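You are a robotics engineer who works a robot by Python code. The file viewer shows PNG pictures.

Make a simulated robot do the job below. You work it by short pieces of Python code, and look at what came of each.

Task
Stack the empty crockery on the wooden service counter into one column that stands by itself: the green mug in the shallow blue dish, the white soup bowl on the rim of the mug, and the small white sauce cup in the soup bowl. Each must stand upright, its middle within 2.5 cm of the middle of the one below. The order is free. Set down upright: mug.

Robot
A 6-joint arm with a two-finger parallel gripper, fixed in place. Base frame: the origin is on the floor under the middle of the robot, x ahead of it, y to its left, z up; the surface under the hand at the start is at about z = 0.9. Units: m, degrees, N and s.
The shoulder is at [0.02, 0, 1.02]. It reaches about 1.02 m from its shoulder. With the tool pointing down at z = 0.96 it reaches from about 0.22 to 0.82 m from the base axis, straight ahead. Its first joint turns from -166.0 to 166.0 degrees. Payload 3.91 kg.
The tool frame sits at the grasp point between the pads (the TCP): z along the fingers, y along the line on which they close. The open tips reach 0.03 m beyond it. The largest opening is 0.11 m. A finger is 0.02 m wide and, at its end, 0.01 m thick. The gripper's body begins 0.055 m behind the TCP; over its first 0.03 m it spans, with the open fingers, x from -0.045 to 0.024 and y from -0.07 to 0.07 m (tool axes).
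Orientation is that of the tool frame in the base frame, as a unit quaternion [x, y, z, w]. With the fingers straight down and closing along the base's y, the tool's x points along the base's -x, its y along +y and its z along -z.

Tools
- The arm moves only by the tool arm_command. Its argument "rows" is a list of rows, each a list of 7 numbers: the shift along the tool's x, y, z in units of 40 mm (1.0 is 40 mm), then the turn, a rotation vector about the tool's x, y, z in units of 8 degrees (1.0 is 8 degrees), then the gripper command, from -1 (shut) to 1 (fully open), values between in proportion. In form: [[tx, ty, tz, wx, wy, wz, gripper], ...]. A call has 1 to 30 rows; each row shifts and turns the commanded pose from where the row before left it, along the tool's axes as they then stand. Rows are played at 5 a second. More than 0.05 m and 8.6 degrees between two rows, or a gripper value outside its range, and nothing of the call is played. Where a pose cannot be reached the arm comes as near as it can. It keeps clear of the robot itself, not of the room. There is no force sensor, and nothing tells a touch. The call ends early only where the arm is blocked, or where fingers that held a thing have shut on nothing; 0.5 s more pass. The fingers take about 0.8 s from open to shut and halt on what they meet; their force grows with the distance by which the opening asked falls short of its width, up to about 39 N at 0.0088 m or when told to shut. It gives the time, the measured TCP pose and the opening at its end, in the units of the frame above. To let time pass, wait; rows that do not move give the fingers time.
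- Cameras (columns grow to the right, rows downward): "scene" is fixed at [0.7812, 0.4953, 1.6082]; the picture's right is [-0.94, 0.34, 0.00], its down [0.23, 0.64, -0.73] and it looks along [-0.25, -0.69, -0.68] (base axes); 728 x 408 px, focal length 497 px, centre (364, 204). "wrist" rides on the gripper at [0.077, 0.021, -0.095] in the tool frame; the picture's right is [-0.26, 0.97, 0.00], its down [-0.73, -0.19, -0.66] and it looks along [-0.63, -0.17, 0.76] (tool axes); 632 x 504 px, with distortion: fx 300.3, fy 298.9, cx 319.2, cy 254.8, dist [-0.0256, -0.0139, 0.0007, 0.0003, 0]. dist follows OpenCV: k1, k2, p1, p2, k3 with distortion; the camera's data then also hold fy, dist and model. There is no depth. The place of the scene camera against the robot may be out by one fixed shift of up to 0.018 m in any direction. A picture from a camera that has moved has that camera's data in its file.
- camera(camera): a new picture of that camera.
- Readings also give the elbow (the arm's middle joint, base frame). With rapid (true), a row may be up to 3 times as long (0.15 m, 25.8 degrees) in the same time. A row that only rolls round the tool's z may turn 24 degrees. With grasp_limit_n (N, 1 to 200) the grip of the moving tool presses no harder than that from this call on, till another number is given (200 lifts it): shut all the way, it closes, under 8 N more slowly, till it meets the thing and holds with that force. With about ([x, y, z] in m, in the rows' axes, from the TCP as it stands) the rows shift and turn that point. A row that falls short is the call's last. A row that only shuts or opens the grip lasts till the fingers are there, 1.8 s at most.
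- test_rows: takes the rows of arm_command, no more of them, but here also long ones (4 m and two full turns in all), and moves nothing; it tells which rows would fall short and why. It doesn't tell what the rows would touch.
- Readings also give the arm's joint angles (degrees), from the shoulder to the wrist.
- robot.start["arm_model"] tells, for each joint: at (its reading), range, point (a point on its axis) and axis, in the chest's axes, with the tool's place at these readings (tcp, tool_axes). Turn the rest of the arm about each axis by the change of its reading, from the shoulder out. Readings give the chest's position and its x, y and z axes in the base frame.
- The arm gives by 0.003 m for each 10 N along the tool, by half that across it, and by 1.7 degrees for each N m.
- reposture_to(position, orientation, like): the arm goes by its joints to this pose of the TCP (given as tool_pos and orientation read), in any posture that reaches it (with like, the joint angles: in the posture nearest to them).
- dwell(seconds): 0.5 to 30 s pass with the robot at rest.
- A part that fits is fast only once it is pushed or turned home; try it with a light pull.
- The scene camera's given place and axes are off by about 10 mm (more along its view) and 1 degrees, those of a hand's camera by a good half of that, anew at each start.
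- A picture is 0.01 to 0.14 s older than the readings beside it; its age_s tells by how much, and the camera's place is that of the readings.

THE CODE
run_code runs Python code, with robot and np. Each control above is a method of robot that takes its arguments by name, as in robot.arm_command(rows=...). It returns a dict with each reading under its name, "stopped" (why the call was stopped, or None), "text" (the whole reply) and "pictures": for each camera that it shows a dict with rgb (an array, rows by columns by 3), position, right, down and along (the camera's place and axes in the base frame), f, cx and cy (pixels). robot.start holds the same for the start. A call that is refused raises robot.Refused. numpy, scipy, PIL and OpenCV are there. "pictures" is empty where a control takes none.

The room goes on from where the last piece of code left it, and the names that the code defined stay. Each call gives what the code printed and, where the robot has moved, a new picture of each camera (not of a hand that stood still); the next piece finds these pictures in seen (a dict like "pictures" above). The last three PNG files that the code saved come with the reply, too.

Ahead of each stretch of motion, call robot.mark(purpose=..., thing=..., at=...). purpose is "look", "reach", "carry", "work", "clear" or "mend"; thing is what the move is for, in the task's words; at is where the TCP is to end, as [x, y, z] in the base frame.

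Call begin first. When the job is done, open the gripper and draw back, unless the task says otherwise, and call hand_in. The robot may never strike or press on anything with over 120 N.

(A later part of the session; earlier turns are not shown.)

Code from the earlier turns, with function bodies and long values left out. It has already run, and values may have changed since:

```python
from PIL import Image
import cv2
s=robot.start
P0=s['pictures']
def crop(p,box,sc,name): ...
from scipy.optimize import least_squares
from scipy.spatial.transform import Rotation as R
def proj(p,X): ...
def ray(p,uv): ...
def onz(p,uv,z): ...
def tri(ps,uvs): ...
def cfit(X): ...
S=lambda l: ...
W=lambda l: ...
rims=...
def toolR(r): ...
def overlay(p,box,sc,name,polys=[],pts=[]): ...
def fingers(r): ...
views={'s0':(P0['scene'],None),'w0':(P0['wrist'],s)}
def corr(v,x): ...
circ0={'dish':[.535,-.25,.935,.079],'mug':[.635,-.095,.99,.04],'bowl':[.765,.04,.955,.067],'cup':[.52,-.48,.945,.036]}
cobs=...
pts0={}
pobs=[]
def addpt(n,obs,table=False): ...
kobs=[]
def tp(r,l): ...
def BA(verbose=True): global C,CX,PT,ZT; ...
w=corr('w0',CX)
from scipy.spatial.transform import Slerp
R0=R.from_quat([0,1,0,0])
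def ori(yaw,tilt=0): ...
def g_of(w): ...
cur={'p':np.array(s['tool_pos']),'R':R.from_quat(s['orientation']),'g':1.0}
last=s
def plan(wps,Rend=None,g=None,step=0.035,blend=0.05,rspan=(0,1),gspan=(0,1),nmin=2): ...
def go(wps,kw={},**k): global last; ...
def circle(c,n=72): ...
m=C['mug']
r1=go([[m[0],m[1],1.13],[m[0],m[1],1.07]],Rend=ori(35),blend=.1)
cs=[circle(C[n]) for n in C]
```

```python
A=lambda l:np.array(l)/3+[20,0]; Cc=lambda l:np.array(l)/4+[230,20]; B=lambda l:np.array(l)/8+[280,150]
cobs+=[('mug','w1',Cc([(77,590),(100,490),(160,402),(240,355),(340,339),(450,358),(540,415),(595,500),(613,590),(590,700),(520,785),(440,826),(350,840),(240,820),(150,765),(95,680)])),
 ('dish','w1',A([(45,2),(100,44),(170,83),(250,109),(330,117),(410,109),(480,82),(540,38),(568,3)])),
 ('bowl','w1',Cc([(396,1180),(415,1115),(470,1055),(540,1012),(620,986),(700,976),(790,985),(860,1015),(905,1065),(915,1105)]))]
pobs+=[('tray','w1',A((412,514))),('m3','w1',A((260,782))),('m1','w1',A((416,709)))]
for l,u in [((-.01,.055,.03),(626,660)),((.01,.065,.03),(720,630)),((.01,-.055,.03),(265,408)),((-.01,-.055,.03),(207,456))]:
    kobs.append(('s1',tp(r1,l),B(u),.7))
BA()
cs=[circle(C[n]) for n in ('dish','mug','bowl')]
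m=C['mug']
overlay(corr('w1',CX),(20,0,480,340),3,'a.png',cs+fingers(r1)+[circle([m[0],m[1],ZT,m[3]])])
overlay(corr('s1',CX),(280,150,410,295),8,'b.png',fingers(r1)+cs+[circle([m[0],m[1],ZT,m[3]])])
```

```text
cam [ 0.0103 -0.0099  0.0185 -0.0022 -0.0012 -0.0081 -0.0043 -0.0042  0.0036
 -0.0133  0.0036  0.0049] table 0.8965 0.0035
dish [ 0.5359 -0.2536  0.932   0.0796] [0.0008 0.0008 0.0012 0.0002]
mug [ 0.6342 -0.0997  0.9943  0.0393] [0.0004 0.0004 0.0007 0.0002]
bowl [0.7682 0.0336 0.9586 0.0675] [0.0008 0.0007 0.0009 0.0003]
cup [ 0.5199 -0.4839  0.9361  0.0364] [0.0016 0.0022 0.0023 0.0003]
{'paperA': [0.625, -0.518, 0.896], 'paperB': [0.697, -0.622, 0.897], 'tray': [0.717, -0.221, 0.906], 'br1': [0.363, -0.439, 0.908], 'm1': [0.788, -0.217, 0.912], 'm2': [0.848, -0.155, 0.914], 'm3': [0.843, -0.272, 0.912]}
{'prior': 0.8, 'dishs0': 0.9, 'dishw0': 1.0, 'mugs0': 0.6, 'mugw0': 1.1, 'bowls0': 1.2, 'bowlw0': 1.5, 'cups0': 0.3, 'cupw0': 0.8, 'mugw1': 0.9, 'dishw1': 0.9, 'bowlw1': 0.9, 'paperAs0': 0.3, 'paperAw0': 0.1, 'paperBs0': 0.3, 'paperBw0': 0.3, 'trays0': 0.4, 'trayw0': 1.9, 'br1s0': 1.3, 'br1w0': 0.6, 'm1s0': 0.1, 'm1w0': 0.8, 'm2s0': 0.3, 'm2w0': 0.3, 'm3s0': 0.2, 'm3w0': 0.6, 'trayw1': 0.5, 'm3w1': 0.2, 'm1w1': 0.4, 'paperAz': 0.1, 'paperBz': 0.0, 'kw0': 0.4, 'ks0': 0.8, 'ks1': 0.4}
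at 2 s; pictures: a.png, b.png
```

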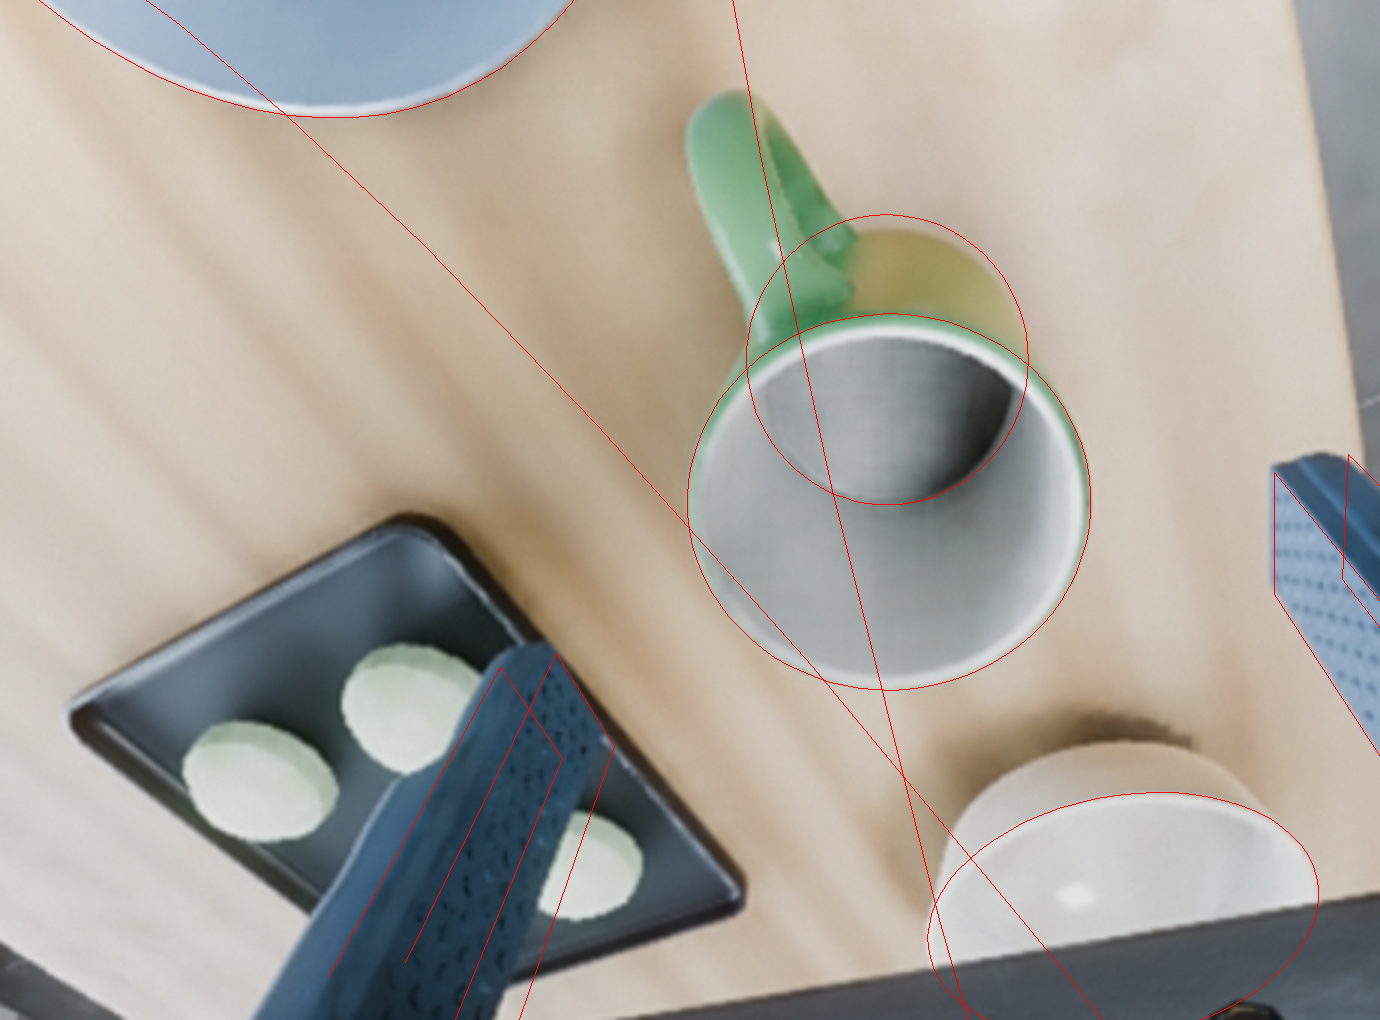

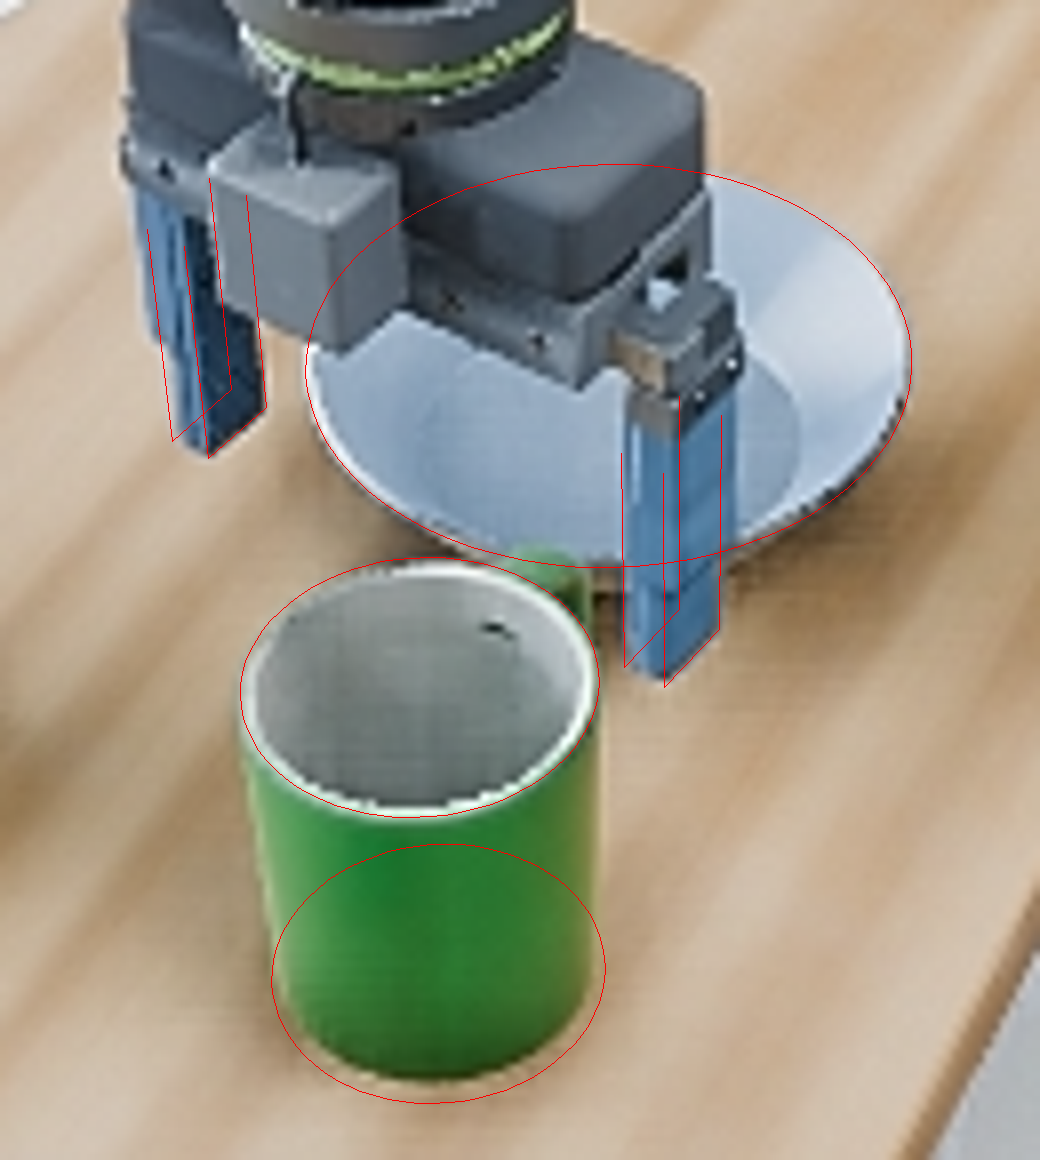

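```python
robot.mark(purpose='reach',thing='green mug',at=[0.6345,-0.0997,0.978])
go([[0.6345,-0.0997,1.035],[0.6345,-0.0997,0.978]],step=.025,blend=.02)
def grip(g,**kw):
    global last
    last=robot.arm_command(rows=[[0,0,0,0,0,0,g]],**kw);cur['g']=g
    print('grip',last['stopped'],last['time'],last['tool_pos'],last['width'],(cur['R'].inv()*R.from_quat(last['orientation'])).as_rotvec(degrees=True).round(2));return last
r2=grip(-1,grasp_limit_n=25)
circ0['dfloor']=[.536,-.254,.905,.05]
cobs+=[('dfloor','w0',W([(501,225),(520,172),(555,148),(590,143),(640,155),(690,195),(712,255),(695,305),(660,330),(620,336),(560,315)])),
       ('dfloor','s0',S([(494,410),(510,378),(545,360),(590,354),(640,365),(670,388),(682,417),(672,448),(650,468),(505,445)]))]
BA()
```

```text
5 rows; stopped: None t 4.0 [0.6353, -0.0995, 0.9757] err [ 0.0008  0.0002 -0.0023] rot [0.07 0.14 0.09] w 0.1099
grip None 7.9 [0.6353, -0.0994, 0.9757] 0.0 [0.07 0.14 0.09]
cam [ 0.0115 -0.0097  0.0187 -0.002   0.0002 -0.0085 -0.0043 -0.0041  0.0036
 -0.0132  0.0036  0.0048] table 0.8967 0.0035
dish [ 0.5358 -0.2535  0.9321  0.0796] [0.0008 0.0008 0.0012 0.0002]
mug [ 0.6342 -0.0997  0.9942  0.0393] [0.0004 0.0004 0.0007 0.0002]
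bowl [0.7683 0.0337 0.9585 0.0675] [0.0007 0.0007 0.0009 0.0003]
cup [ 0.5197 -0.4835  0.9365  0.0364] [0.0015 0.0021 0.0023 0.0003]
dfloor [ 0.5348 -0.2516  0.9058  0.0508] [0.0009 0.001  0.0015 0.0003]
{'paperA': [0.625, -0.517, 0.897], 'paperB': [0.697, -0.621, 0.897], 'tray': [0.717, -0.221, 0.906], 'br1': [0.363, -0.438, 0.909], 'm1': [0.788, -0.217, 0.912], 'm2': [0.848, -0.155, 0.914], 'm3': [0.843, -0.272, 0.912]}
{'prior': 0.8, 'dishs0': 0.9, 'dishw0': 1.0, 'mugs0': 0.6, 'mugw0': 1.1, 'bowls0': 1.2, 'bowlw0': 1.5, 'cups0': 0.3, 'cupw0': 0.8, 'mugw1': 0.9, 'dishw1': 0.9, 'bowlw1': 0.9, 'dfloorw0': 0.9, 'dfloors0': 0.8, 'paperAs0': 0.3, 'paperAw0': 0.2, 'paperBs0': 0.4, 'paperBw0': 0.3, 'trays0': 0.4, 'trayw0': 1.9, 'br1s0': 1.3, 'br1w0': 0.6, 'm1s0': 0.1, 'm1w0': 0.8, 'm2s0': 0.3, 'm2w0': 0.3, 'm3s0': 0.3, 'm3w0': 0.6, 'trayw1': 0.5, 'm3w1': 0.2, 'm1w1': 0.4, 'paperAz': 0.1, 'paperBz': 0.0, 'kw0': 0.4, 'ks0': 0.8, 'ks1': 0.4}
at 8 s; pictures: scene, wrist
```

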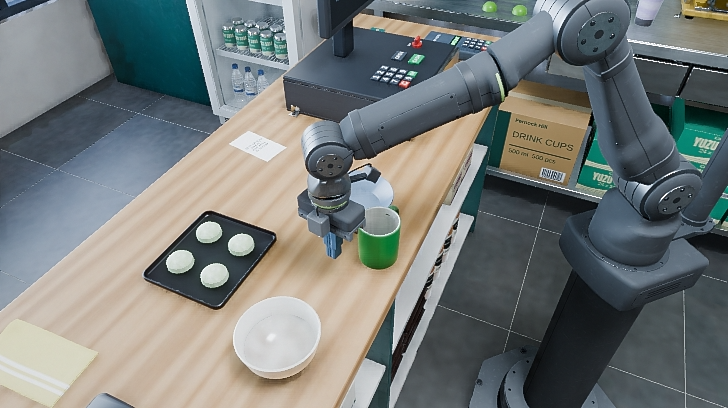

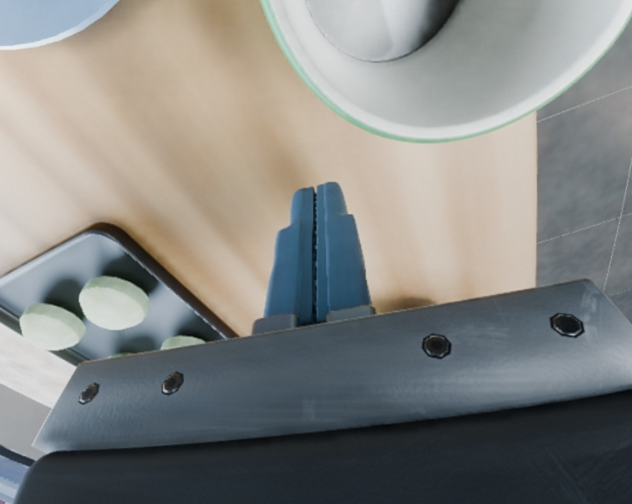

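```python
print(r2['text'])
views['w2']=(seen['wrist'],r2);views['s2']=(seen['scene'],None)
overlay(corr('s2',CX),(290,150,430,290),8,'a.png',[circle(C['dish'])])
overlay(corr('w2',CX),(0,0,632,380),2,'b.png',[circle(C['dish'])[0:25]])
print(onz(corr('s2',CX),[(379,221)],.9942))
print('edge',onz(corr('w2',CX),[(537,120),(535,280)],.899))
```

```text
time: 7.9
tool_pos: [0.6353, -0.0994, 0.9757]
orientation: [-0.3, 0.954, -0.001, -0.001]
width: 0.0
joint angles: [9.1, 42.3, 0.0, 68.6, -0.1, 69.2, -44.0]
elbow: [0.2753, -0.042, 1.3502]
joints allow a turn about the tool's z of: [210.0, -120.0]
chest position: [0.0005, 0.0, 1.0194]
chest axes: [[1.0, 0.0, 0.0], [0.0, 1.0, 0.0], [0.0, 0.0, 1.0]]
[[ 0.54444531 -0.10465129  0.9942    ]]
edge [[0.57169756 0.0013783  0.899     ]
 [0.66920254 0.09626114 0.899     ]]
at 8 s; pictures: a.png, b.png
```

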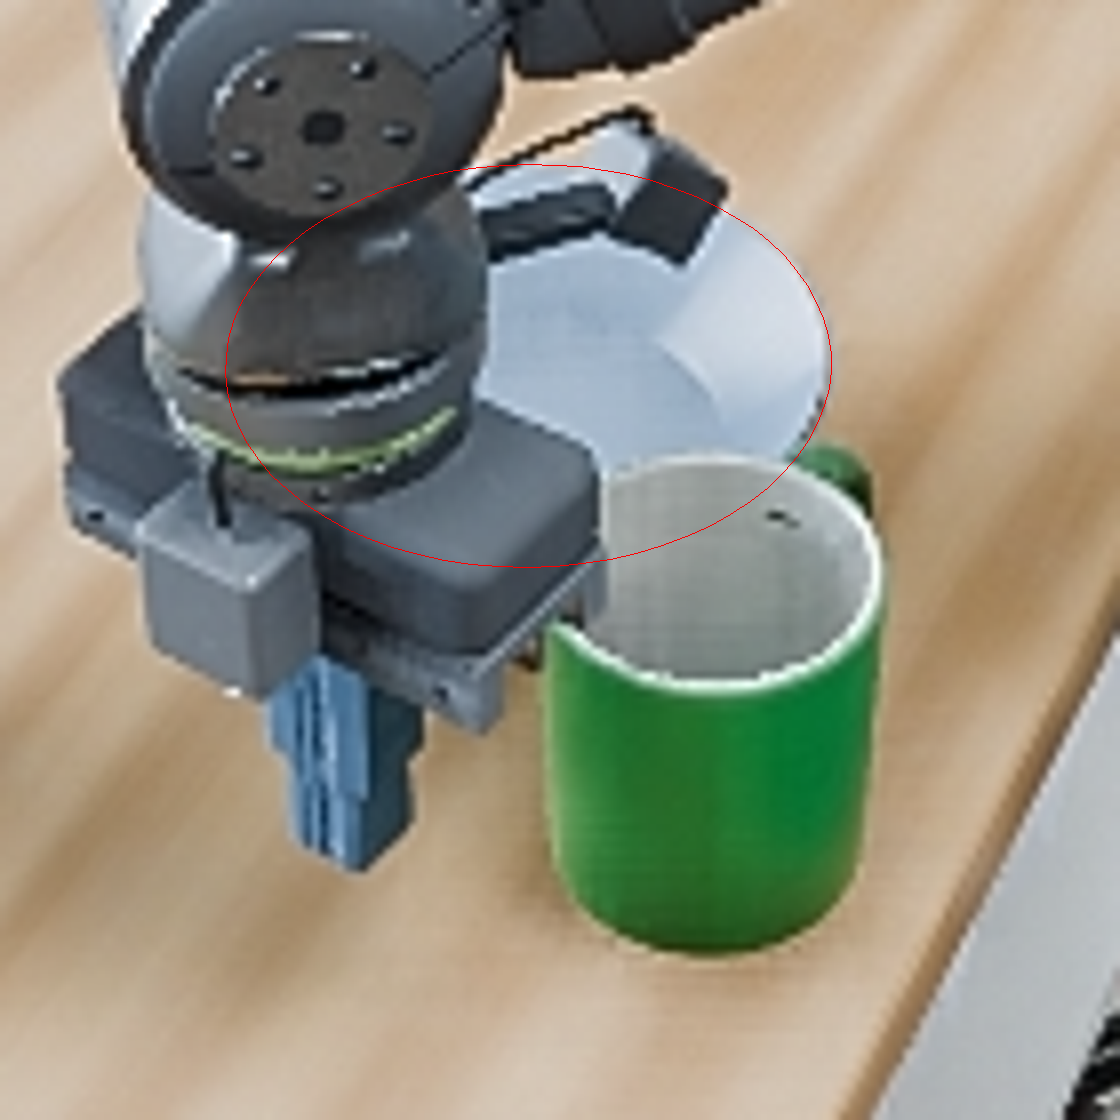

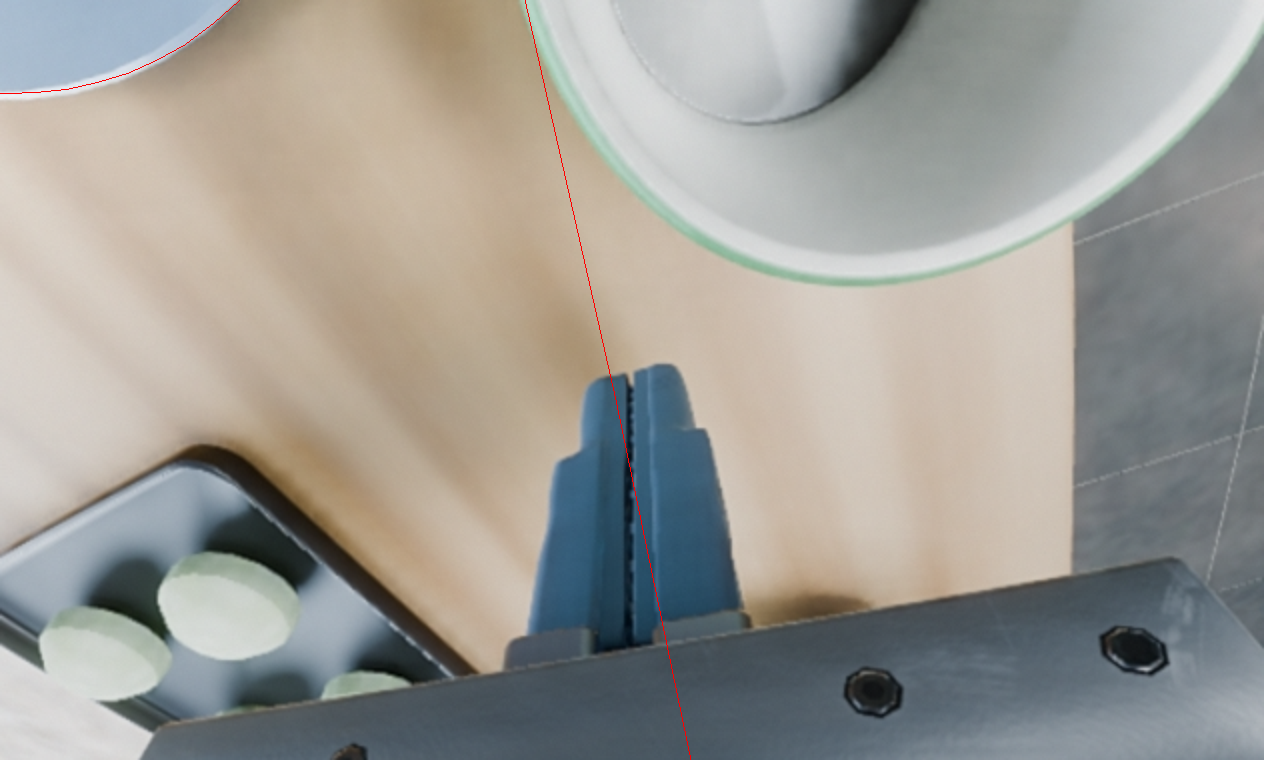

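```python
A=lambda l:np.array(l)/8+[290,150]
circ0['mug2']=[.5444,-.1047,.9942,.0393]
cobs+=[('mug2','s2',A([(620,477),(680,455),(730,452),(800,470),(860,515),(887,580),(865,640),(800,682),(720,697),(640,683),(580,650),(556,620)])),
       ('mug2','w2',np.array([(521,2),(550,75),(600,158),(670,227),(760,272),(860,287),(960,270),(1070,222),(1170,147),(1255,45)])/2),
       ('dish','w2',np.array([(3,100),(70,94),(140,73),(200,40),(240,2)])/2)]
pobs+=[('tray','w2',np.array((205,445))/2),('m3','w2',np.array((105,654))/2),('m1','w2',np.array((229,606))/2)]
BA()
m=C['mug2']
assert np.linalg.norm(m[:2]-[.5444,-.1047])<.006
robot.mark(purpose='mend',thing='green mug',at=[float(m[0]),float(m[1]),0.978])
r3=go([[.6345,-.0997,1.065],[m[0],m[1],1.065],[m[0],m[1],1.04]],g=1,gspan=(0,.5),step=.03,blend=.03)
```

```text
cam [ 0.0068 -0.005   0.0128 -0.0108 -0.0021 -0.0024 -0.0031 -0.0037  0.0031
 -0.0057  0.0005 -0.0013] table 0.9005 0.0033
dish [ 0.5372 -0.2553  0.9328  0.0798] [0.0007 0.0007 0.001  0.0002]
mug [ 0.6343 -0.1002  0.9946  0.0395] [0.0004 0.0004 0.0007 0.0002]
bowl [0.7679 0.0341 0.959  0.0676] [0.0007 0.0006 0.0009 0.0003]
cup [ 0.5227 -0.4864  0.9389  0.0367] [0.0014 0.002  0.002  0.0003]
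dfloor [ 0.5365 -0.2538  0.9067  0.051 ] [0.0009 0.0009 0.0014 0.0003]
mug2 [ 0.5458 -0.1065  0.9928  0.0396] [0.0004 0.0004 0.0007 0.0003]
{'paperA': [0.628, -0.519, 0.9], 'paperB': [0.701, -0.624, 0.901], 'tray': [0.718, -0.222, 0.906], 'br1': [0.365, -0.443, 0.91], 'm1': [0.789, -0.216, 0.915], 'm2': [0.848, -0.155, 0.916], 'm3': [0.844, -0.271, 0.916]}
{'prior': 0.5, 'dishs0': 1.0, 'dishw0': 1.2, 'mugs0': 0.8, 'mugw0': 1.2, 'bowls0': 1.3, 'bowlw0': 1.4, 'cups0': 0.3, 'cupw0': 0.8, 'mugw1': 0.9, 'dishw1': 1.2, 'bowlw1': 1.1, 'dfloorw0': 0.8, 'dfloors0': 1.0, 'mug2s2': 1.1, 'mug2w2': 1.1, 'dishw2': 1.1, 'paperAs0': 0.5, 'paperAw0': 0.2, 'paperBs0': 0.5, 'paperBw0': 0.5, 'trays0': 0.4, 'trayw0': 2.0, 'br1s0': 1.2, 'br1w0': 0.6, 'm1s0': 0.2, 'm1w0': 0.6, 'm2s0': 0.4, 'm2w0': 0.4, 'm3s0': 0.7, 'm3w0': 0.4, 'trayw1': 0.4, 'm3w1': 0.5, 'm1w1': 0.9, 'trayw2': 0.4, 'm3w2': 0.4, 'm1w2': 0.4, 'paperAz': 0.1, 'paperBz': 0.1, 'kw0': 1.1, 'ks0': 1.2, 'ks1': 0.7}
9 rows; stopped: None t 10.1 [0.547, -0.1057, 1.0392] err [ 0.0012  0.0008 -0.0008] rot [0.07 0.14 0.09] w 0.1097
at 10 s; pictures: scene, wrist
```

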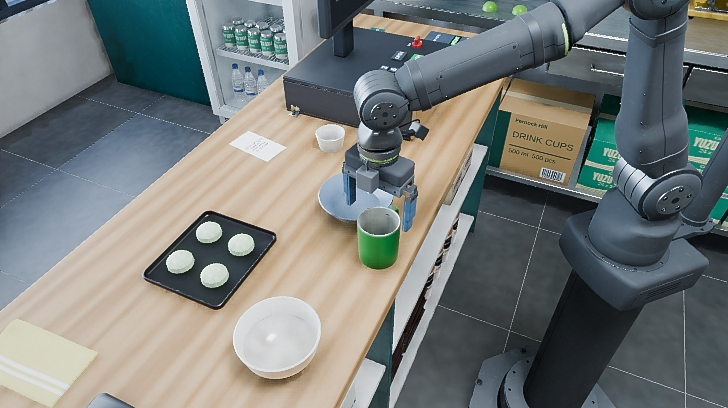

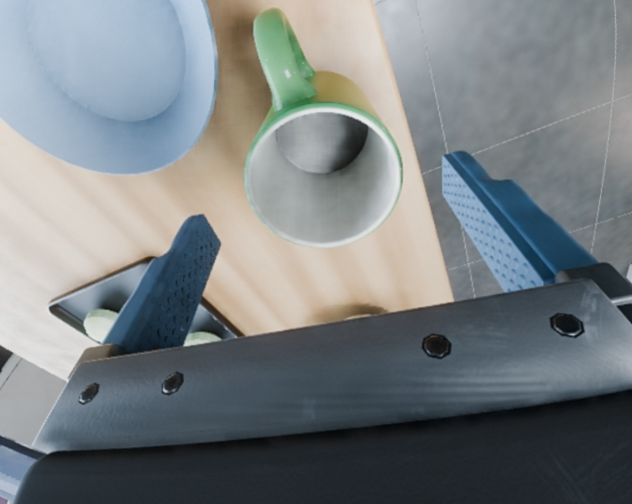

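```python
views['w3']=(seen['wrist'],r3);views['s3']=(seen['scene'],None)
overlay(corr('w3',CX),(0,0,460,300),3,'a.png',[circle(C[n]) for n in('dish','mug2','dfloor')])
overlay(corr('s3',CX),(310,140,440,280),8,'b.png',fingers(r3)+[circle(C['mug2'])])
```

```text
at 10 s; pictures: a.png, b.png
```

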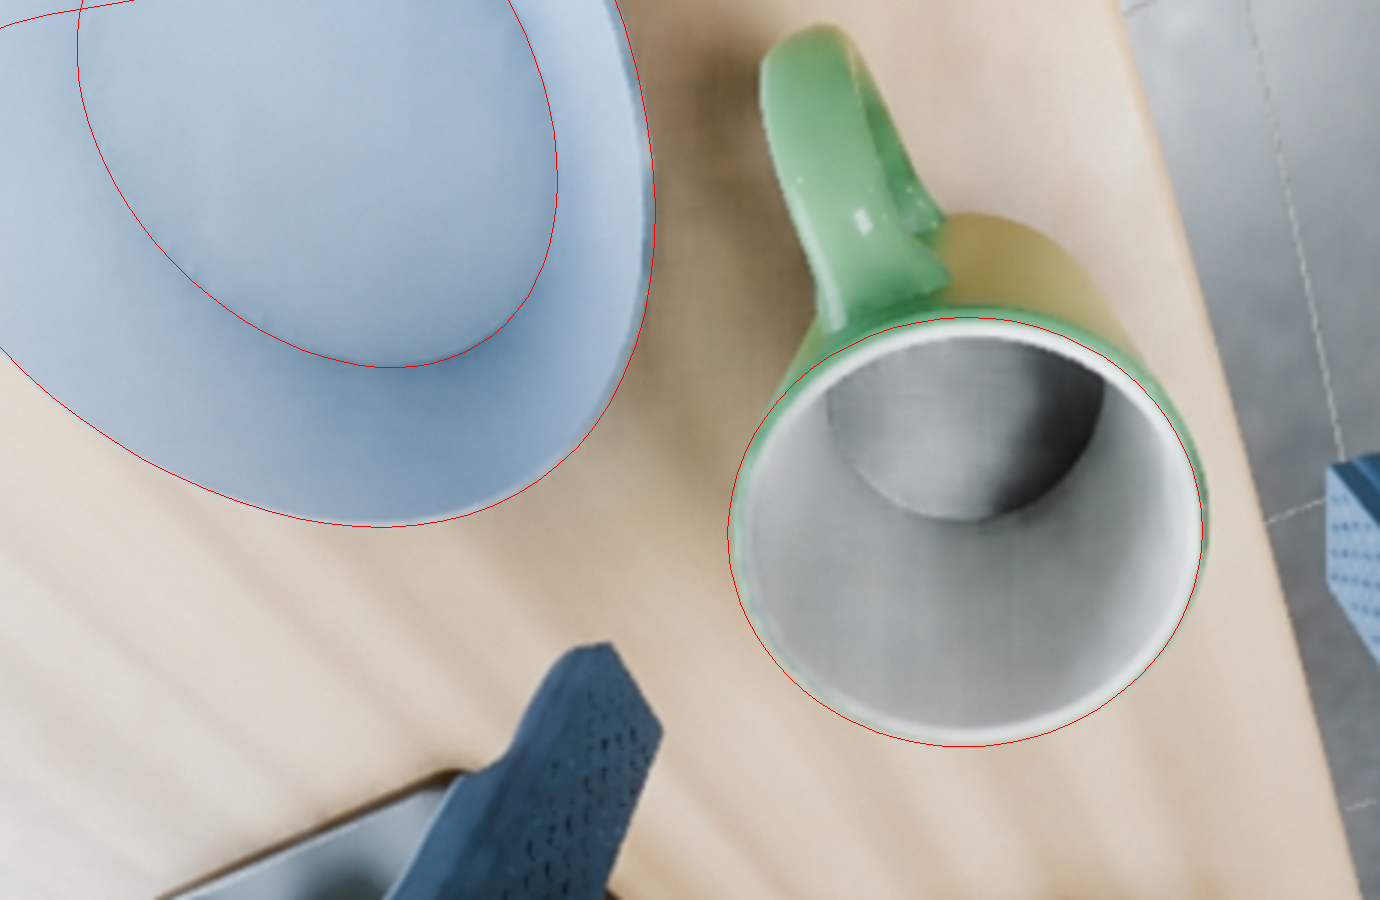

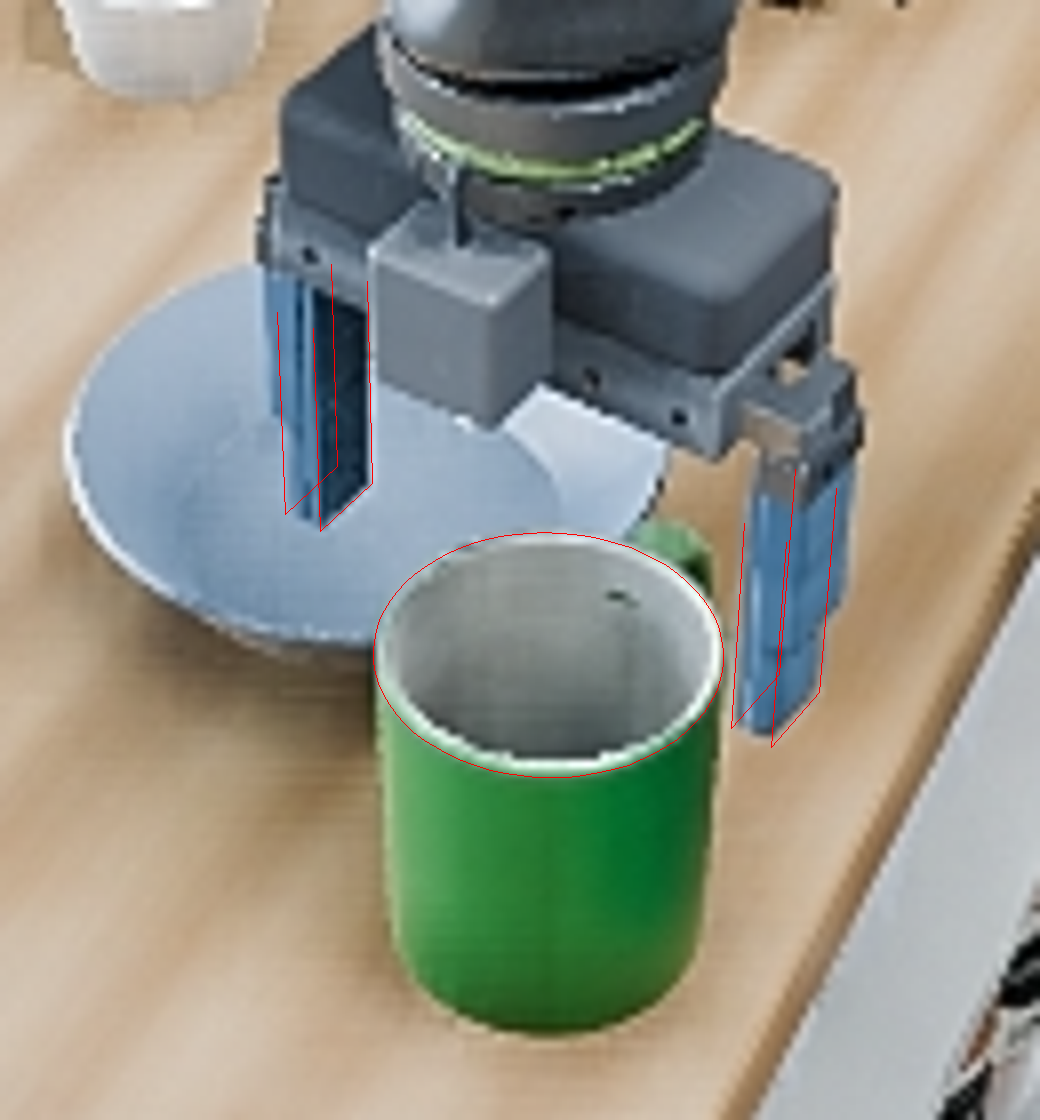

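```python
cobs+=[('mug2','w3',np.array([(729,530),(752,440),(810,365),(890,318),(975,304),(1070,322),(1150,380),(1195,450),(1210,530),(1185,625),(1120,698),(1040,737),(965,746),(870,728),(790,672),(745,605)])/3),
 ('dish','w3',np.array([(3,349),(120,447),(250,507),(380,527),(490,508),(580,442),(635,340),(655,210),(642,90),(616,3)])/3),
 ('dfloor','w3',np.array([(175,264),(270,334),(390,366),(480,343),(540,270),(556,180),(540,75)])/3)]
BA(False);print({n:C[n].round(4) for n in C},ZT)
m=C['mug2']
robot.mark(purpose='reach',thing='green mug',at=[float(m[0]),float(m[1]),0.977])
r4=go([[m[0]-.0005,m[1]-.0003,0.978]],step=.02)
```

```text
{'dish': array([ 0.5368, -0.2557,  0.9325,  0.0798]), 'mug': array([ 0.6344, -0.1003,  0.9943,  0.0396]), 'bowl': array([0.7687, 0.0341, 0.9585, 0.0678]), 'cup': array([ 0.5214, -0.4866,  0.9388,  0.0367]), 'dfloor': array([ 0.536 , -0.2543,  0.9062,  0.0511]), 'mug2': array([ 0.5452, -0.106 ,  0.9918,  0.0404])} 0.8999698600749825
5 rows; stopped: None t 11.3 [0.5446, -0.1063, 0.9786] err [-0.0001  0.      0.0006] rot [0.07 0.14 0.09] w 0.1097
at 11 s; pictures: scene, wrist
```

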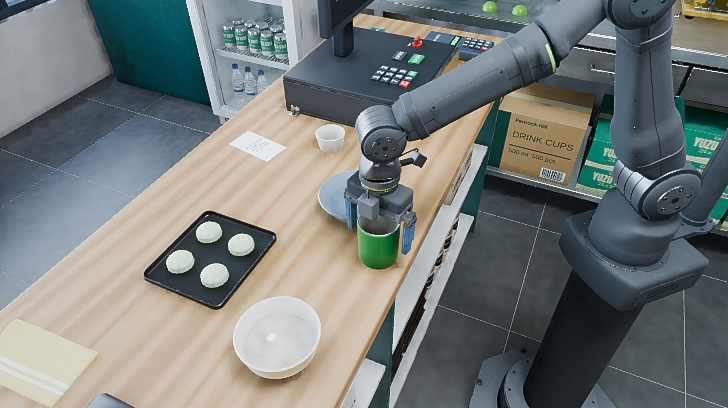

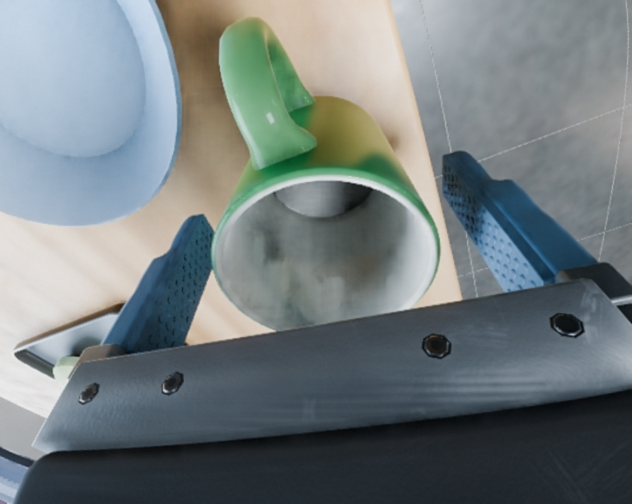

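```python
views['w4']=(seen['wrist'],r4);views['s4']=(seen['scene'],None)
r5=grip(g_of(0.068),grasp_limit_n=25)
```

```text
grip None 13.1 [0.5444, -0.106, 0.9789] 0.0792 [0.18 0.18 0.09]
at 13 s; pictures: scene, wrist
```

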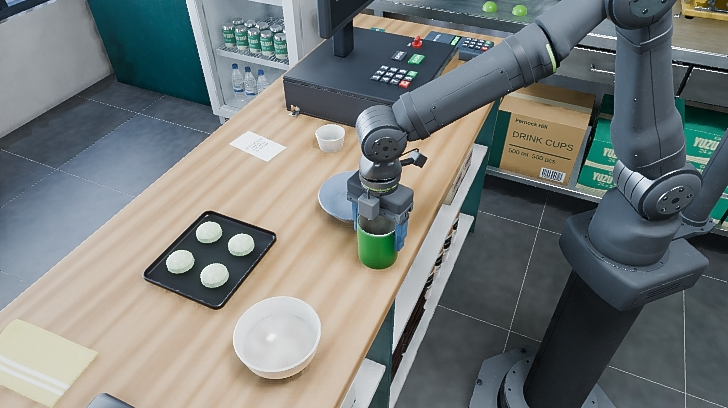

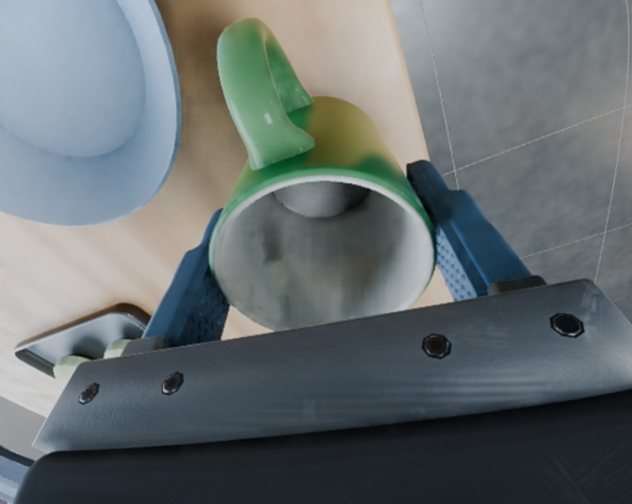

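```python
views['w5']=(seen['wrist'],r5)
D=np.array([.5366,-.2553])
robot.mark(purpose='carry',thing='green mug',at=[.5366,-.2553,0.985])
p=cur['p']
r6=go([[p[0],p[1],1.04],[D[0],D[1],1.04],[D[0],D[1],0.998]],step=.025,blend=.03)
```

```text
13 rows; stopped: None t 16.1 [0.5388, -0.256, 0.999] err [ 0.0022 -0.0007  0.001 ] rot [0.07 0.14 0.09] w 0.0792
at 16 s; pictures: scene, wrist
```

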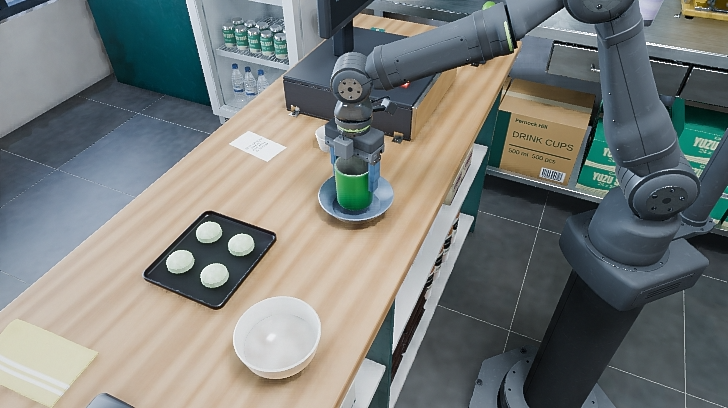

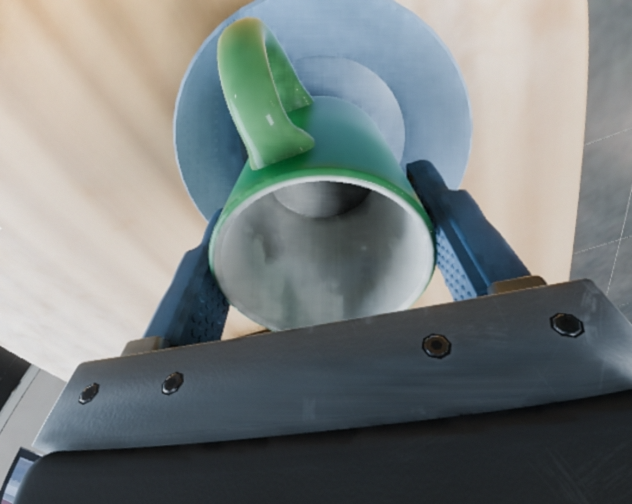

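```python
views['w6']=(seen['wrist'],r6);views['s6']=(seen['scene'],None)
t=r6['tool_pos']
mm=[circle([t[0],t[1],t[2]+.014,.040]),circle([t[0],t[1],t[2]-.079,.036])]
overlay(corr('w6',CX),(150,0,500,340),3,'a.png',[circle(C[n]) for n in('dish','dfloor')]+mm)
overlay(corr('s6',CX),(300,120,410,240),8,'b.png',[circle(C[n]) for n in('dish','dfloor')]+mm)
```

```text
at 16 s; pictures: a.png, b.png
```

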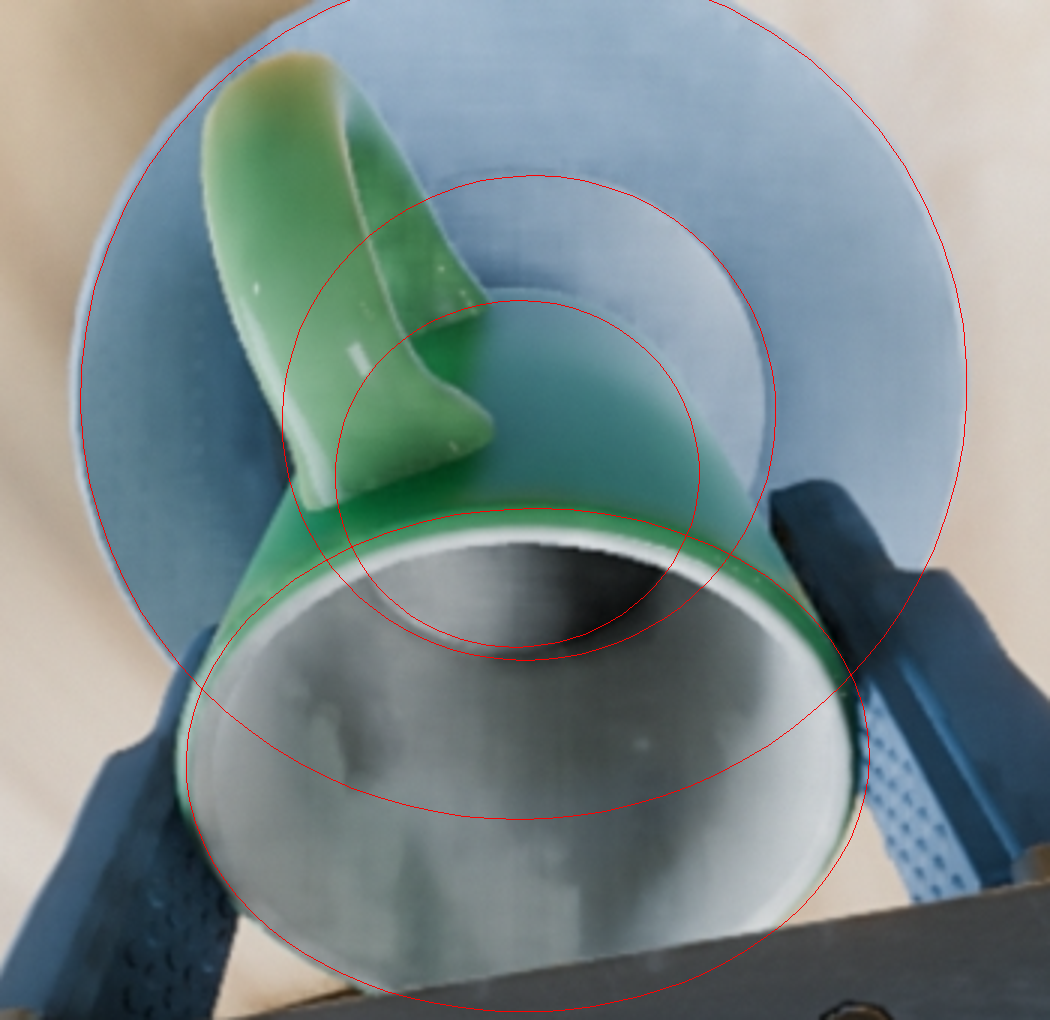

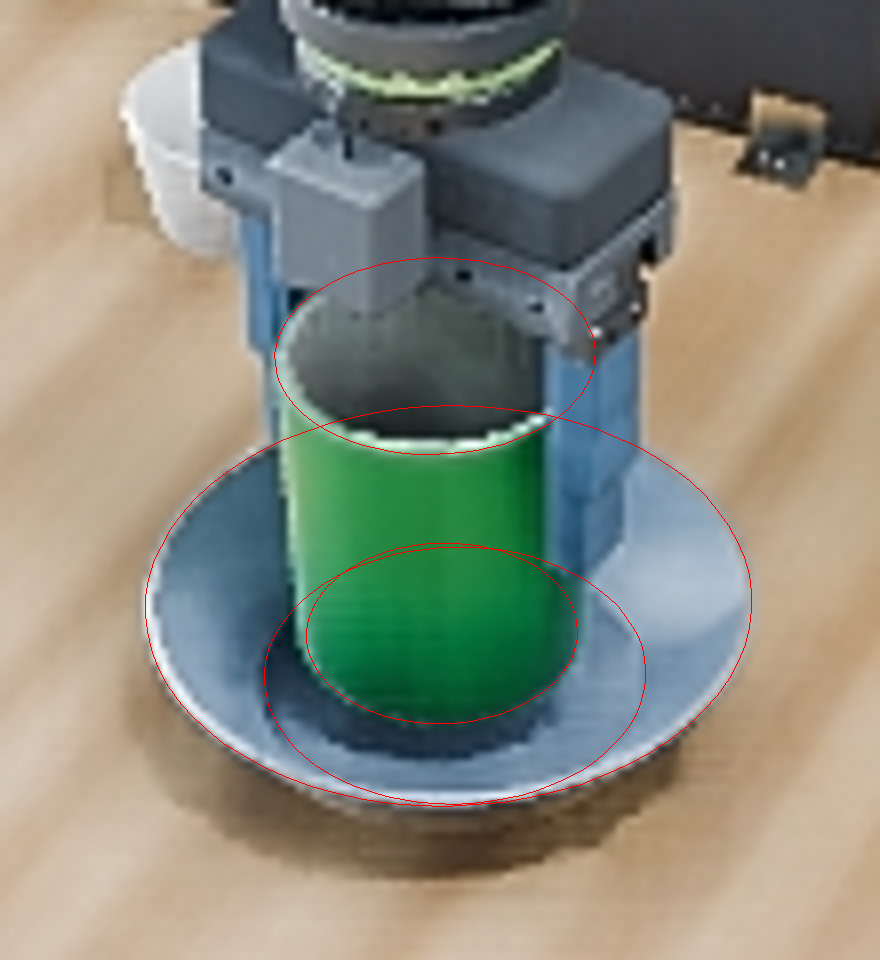

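```python
r7=go([[D[0]-.0008,D[1]-.0005,0.9835]],step=.007)
w=robot.camera(camera='wrist')['pictures']['wrist']
def shift(a,b,box):
    f=lambda p:cv2.cvtColor(p['rgb'],cv2.COLOR_RGB2GRAY)[box[1]:box[3],box[0]:box[2]].astype(np.float32)
    M=np.eye(2,3,dtype=np.float32)
    cc,M=cv2.findTransformECC(f(a),f(b),M,cv2.MOTION_TRANSLATION);return M[:,2].round(2),round(cc,3)
print(shift(views['w6'][0],w,(270,168,380,190)),shift(views['w5'][0],views['w6'][0],(270,168,380,190)))
sc=robot.camera(camera='scene')['pictures']['scene']
overlay(corr((sc,None),CX),(300,120,410,240),8,'b.png')
```

```text
3 rows; stopped: None t 17.2 [0.5372, -0.2555, 0.9851] err [0.0014 0.0003 0.0016] rot [0.07 0.14 0.09] w 0.0792
(array([-0.12, -0.03], dtype=float32), 0.999) (array([-0.09,  0.32], dtype=float32), 0.95)
at 17 s; pictures: scene, wrist, b.png
```

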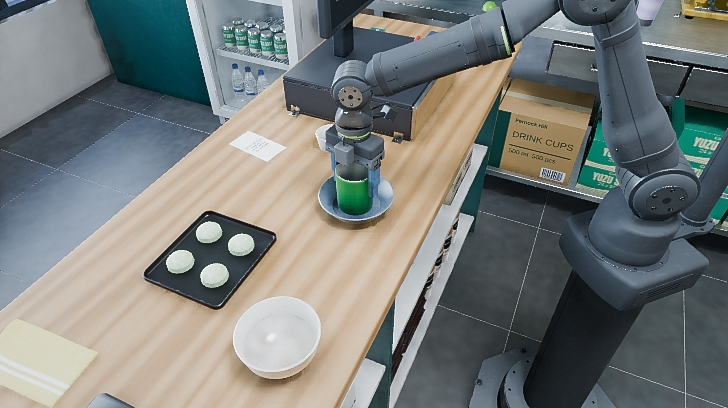

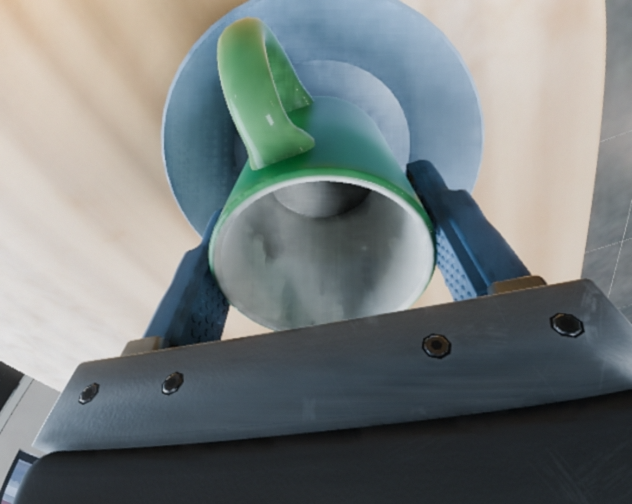

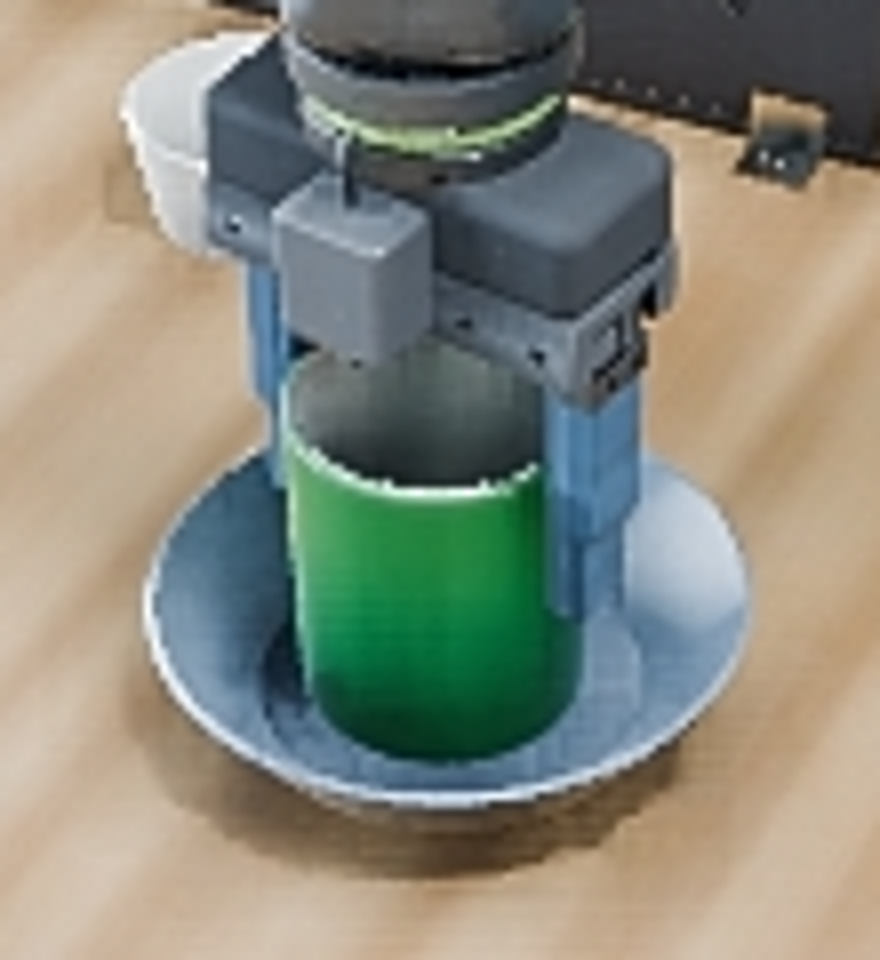

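```python
def fit_zr(c,obs,z0=.915,r0=.055,free=False):
    def res(x):
        cc=c[:2]+(x[2:4] if free else 0)
        return np.concatenate([np.linalg.norm(onz(corr(v,CX),uv,x[0])[:,:2]-cc,axis=1)-x[1] for v,uv in obs])
    so=least_squares(res,[z0,r0]+([0,0] if free else []));return so.x.round(4),np.std(so.fun).round(4)
A7=lambda l:np.array(l)/7+[220,210]
b=C['bowl']
inner=[('s0',A7([(360,737),(290,772),(240,810),(200,860),(175,920),(170,990),(180,1040),(520,735),(590,770)]))]
outer=[('s0',A7([(215,1110),(260,1145),(330,1175),(400,1184),(480,1170),(560,1125),(620,1065)])),
       ('w1',Cc([(450,1000),(520,945),(600,915),(670,908),(750,922),(810,960)])),('w0',W([(1170,440),(1215,418),(1260,413),(1295,420)]))]
print(fit_zr(b,inner),fit_zr(b,outer),[fit_zr(b,[o]) for o in outer])
overlay(corr('s0',CX),(225,285,330,390),10,'a.png')
im=Image.fromarray(views['w1'][0]['rgb']).crop((315,225,475,330)).resize((1280,840),Image.BICUBIC);im.save('b.png')
im=Image.fromarray(views['w0'][0]['rgb']).crop((400,220,510,315)).resize((1100,950),Image.BICUBIC);im.save('c.png')
```

```text
(array([0.9265, 0.0563]), np.float64(0.0003)) (array([0.9226, 0.0586]), np.float64(0.0006)) [(array([0.9178, 0.0564]), np.float64(0.0006)), (array([0.923 , 0.0589]), np.float64(0.0002)), (array([0.9247, 0.06  ]), np.float64(0.0005))]
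at 17 s; pictures: a.png, b.png, c.png
```

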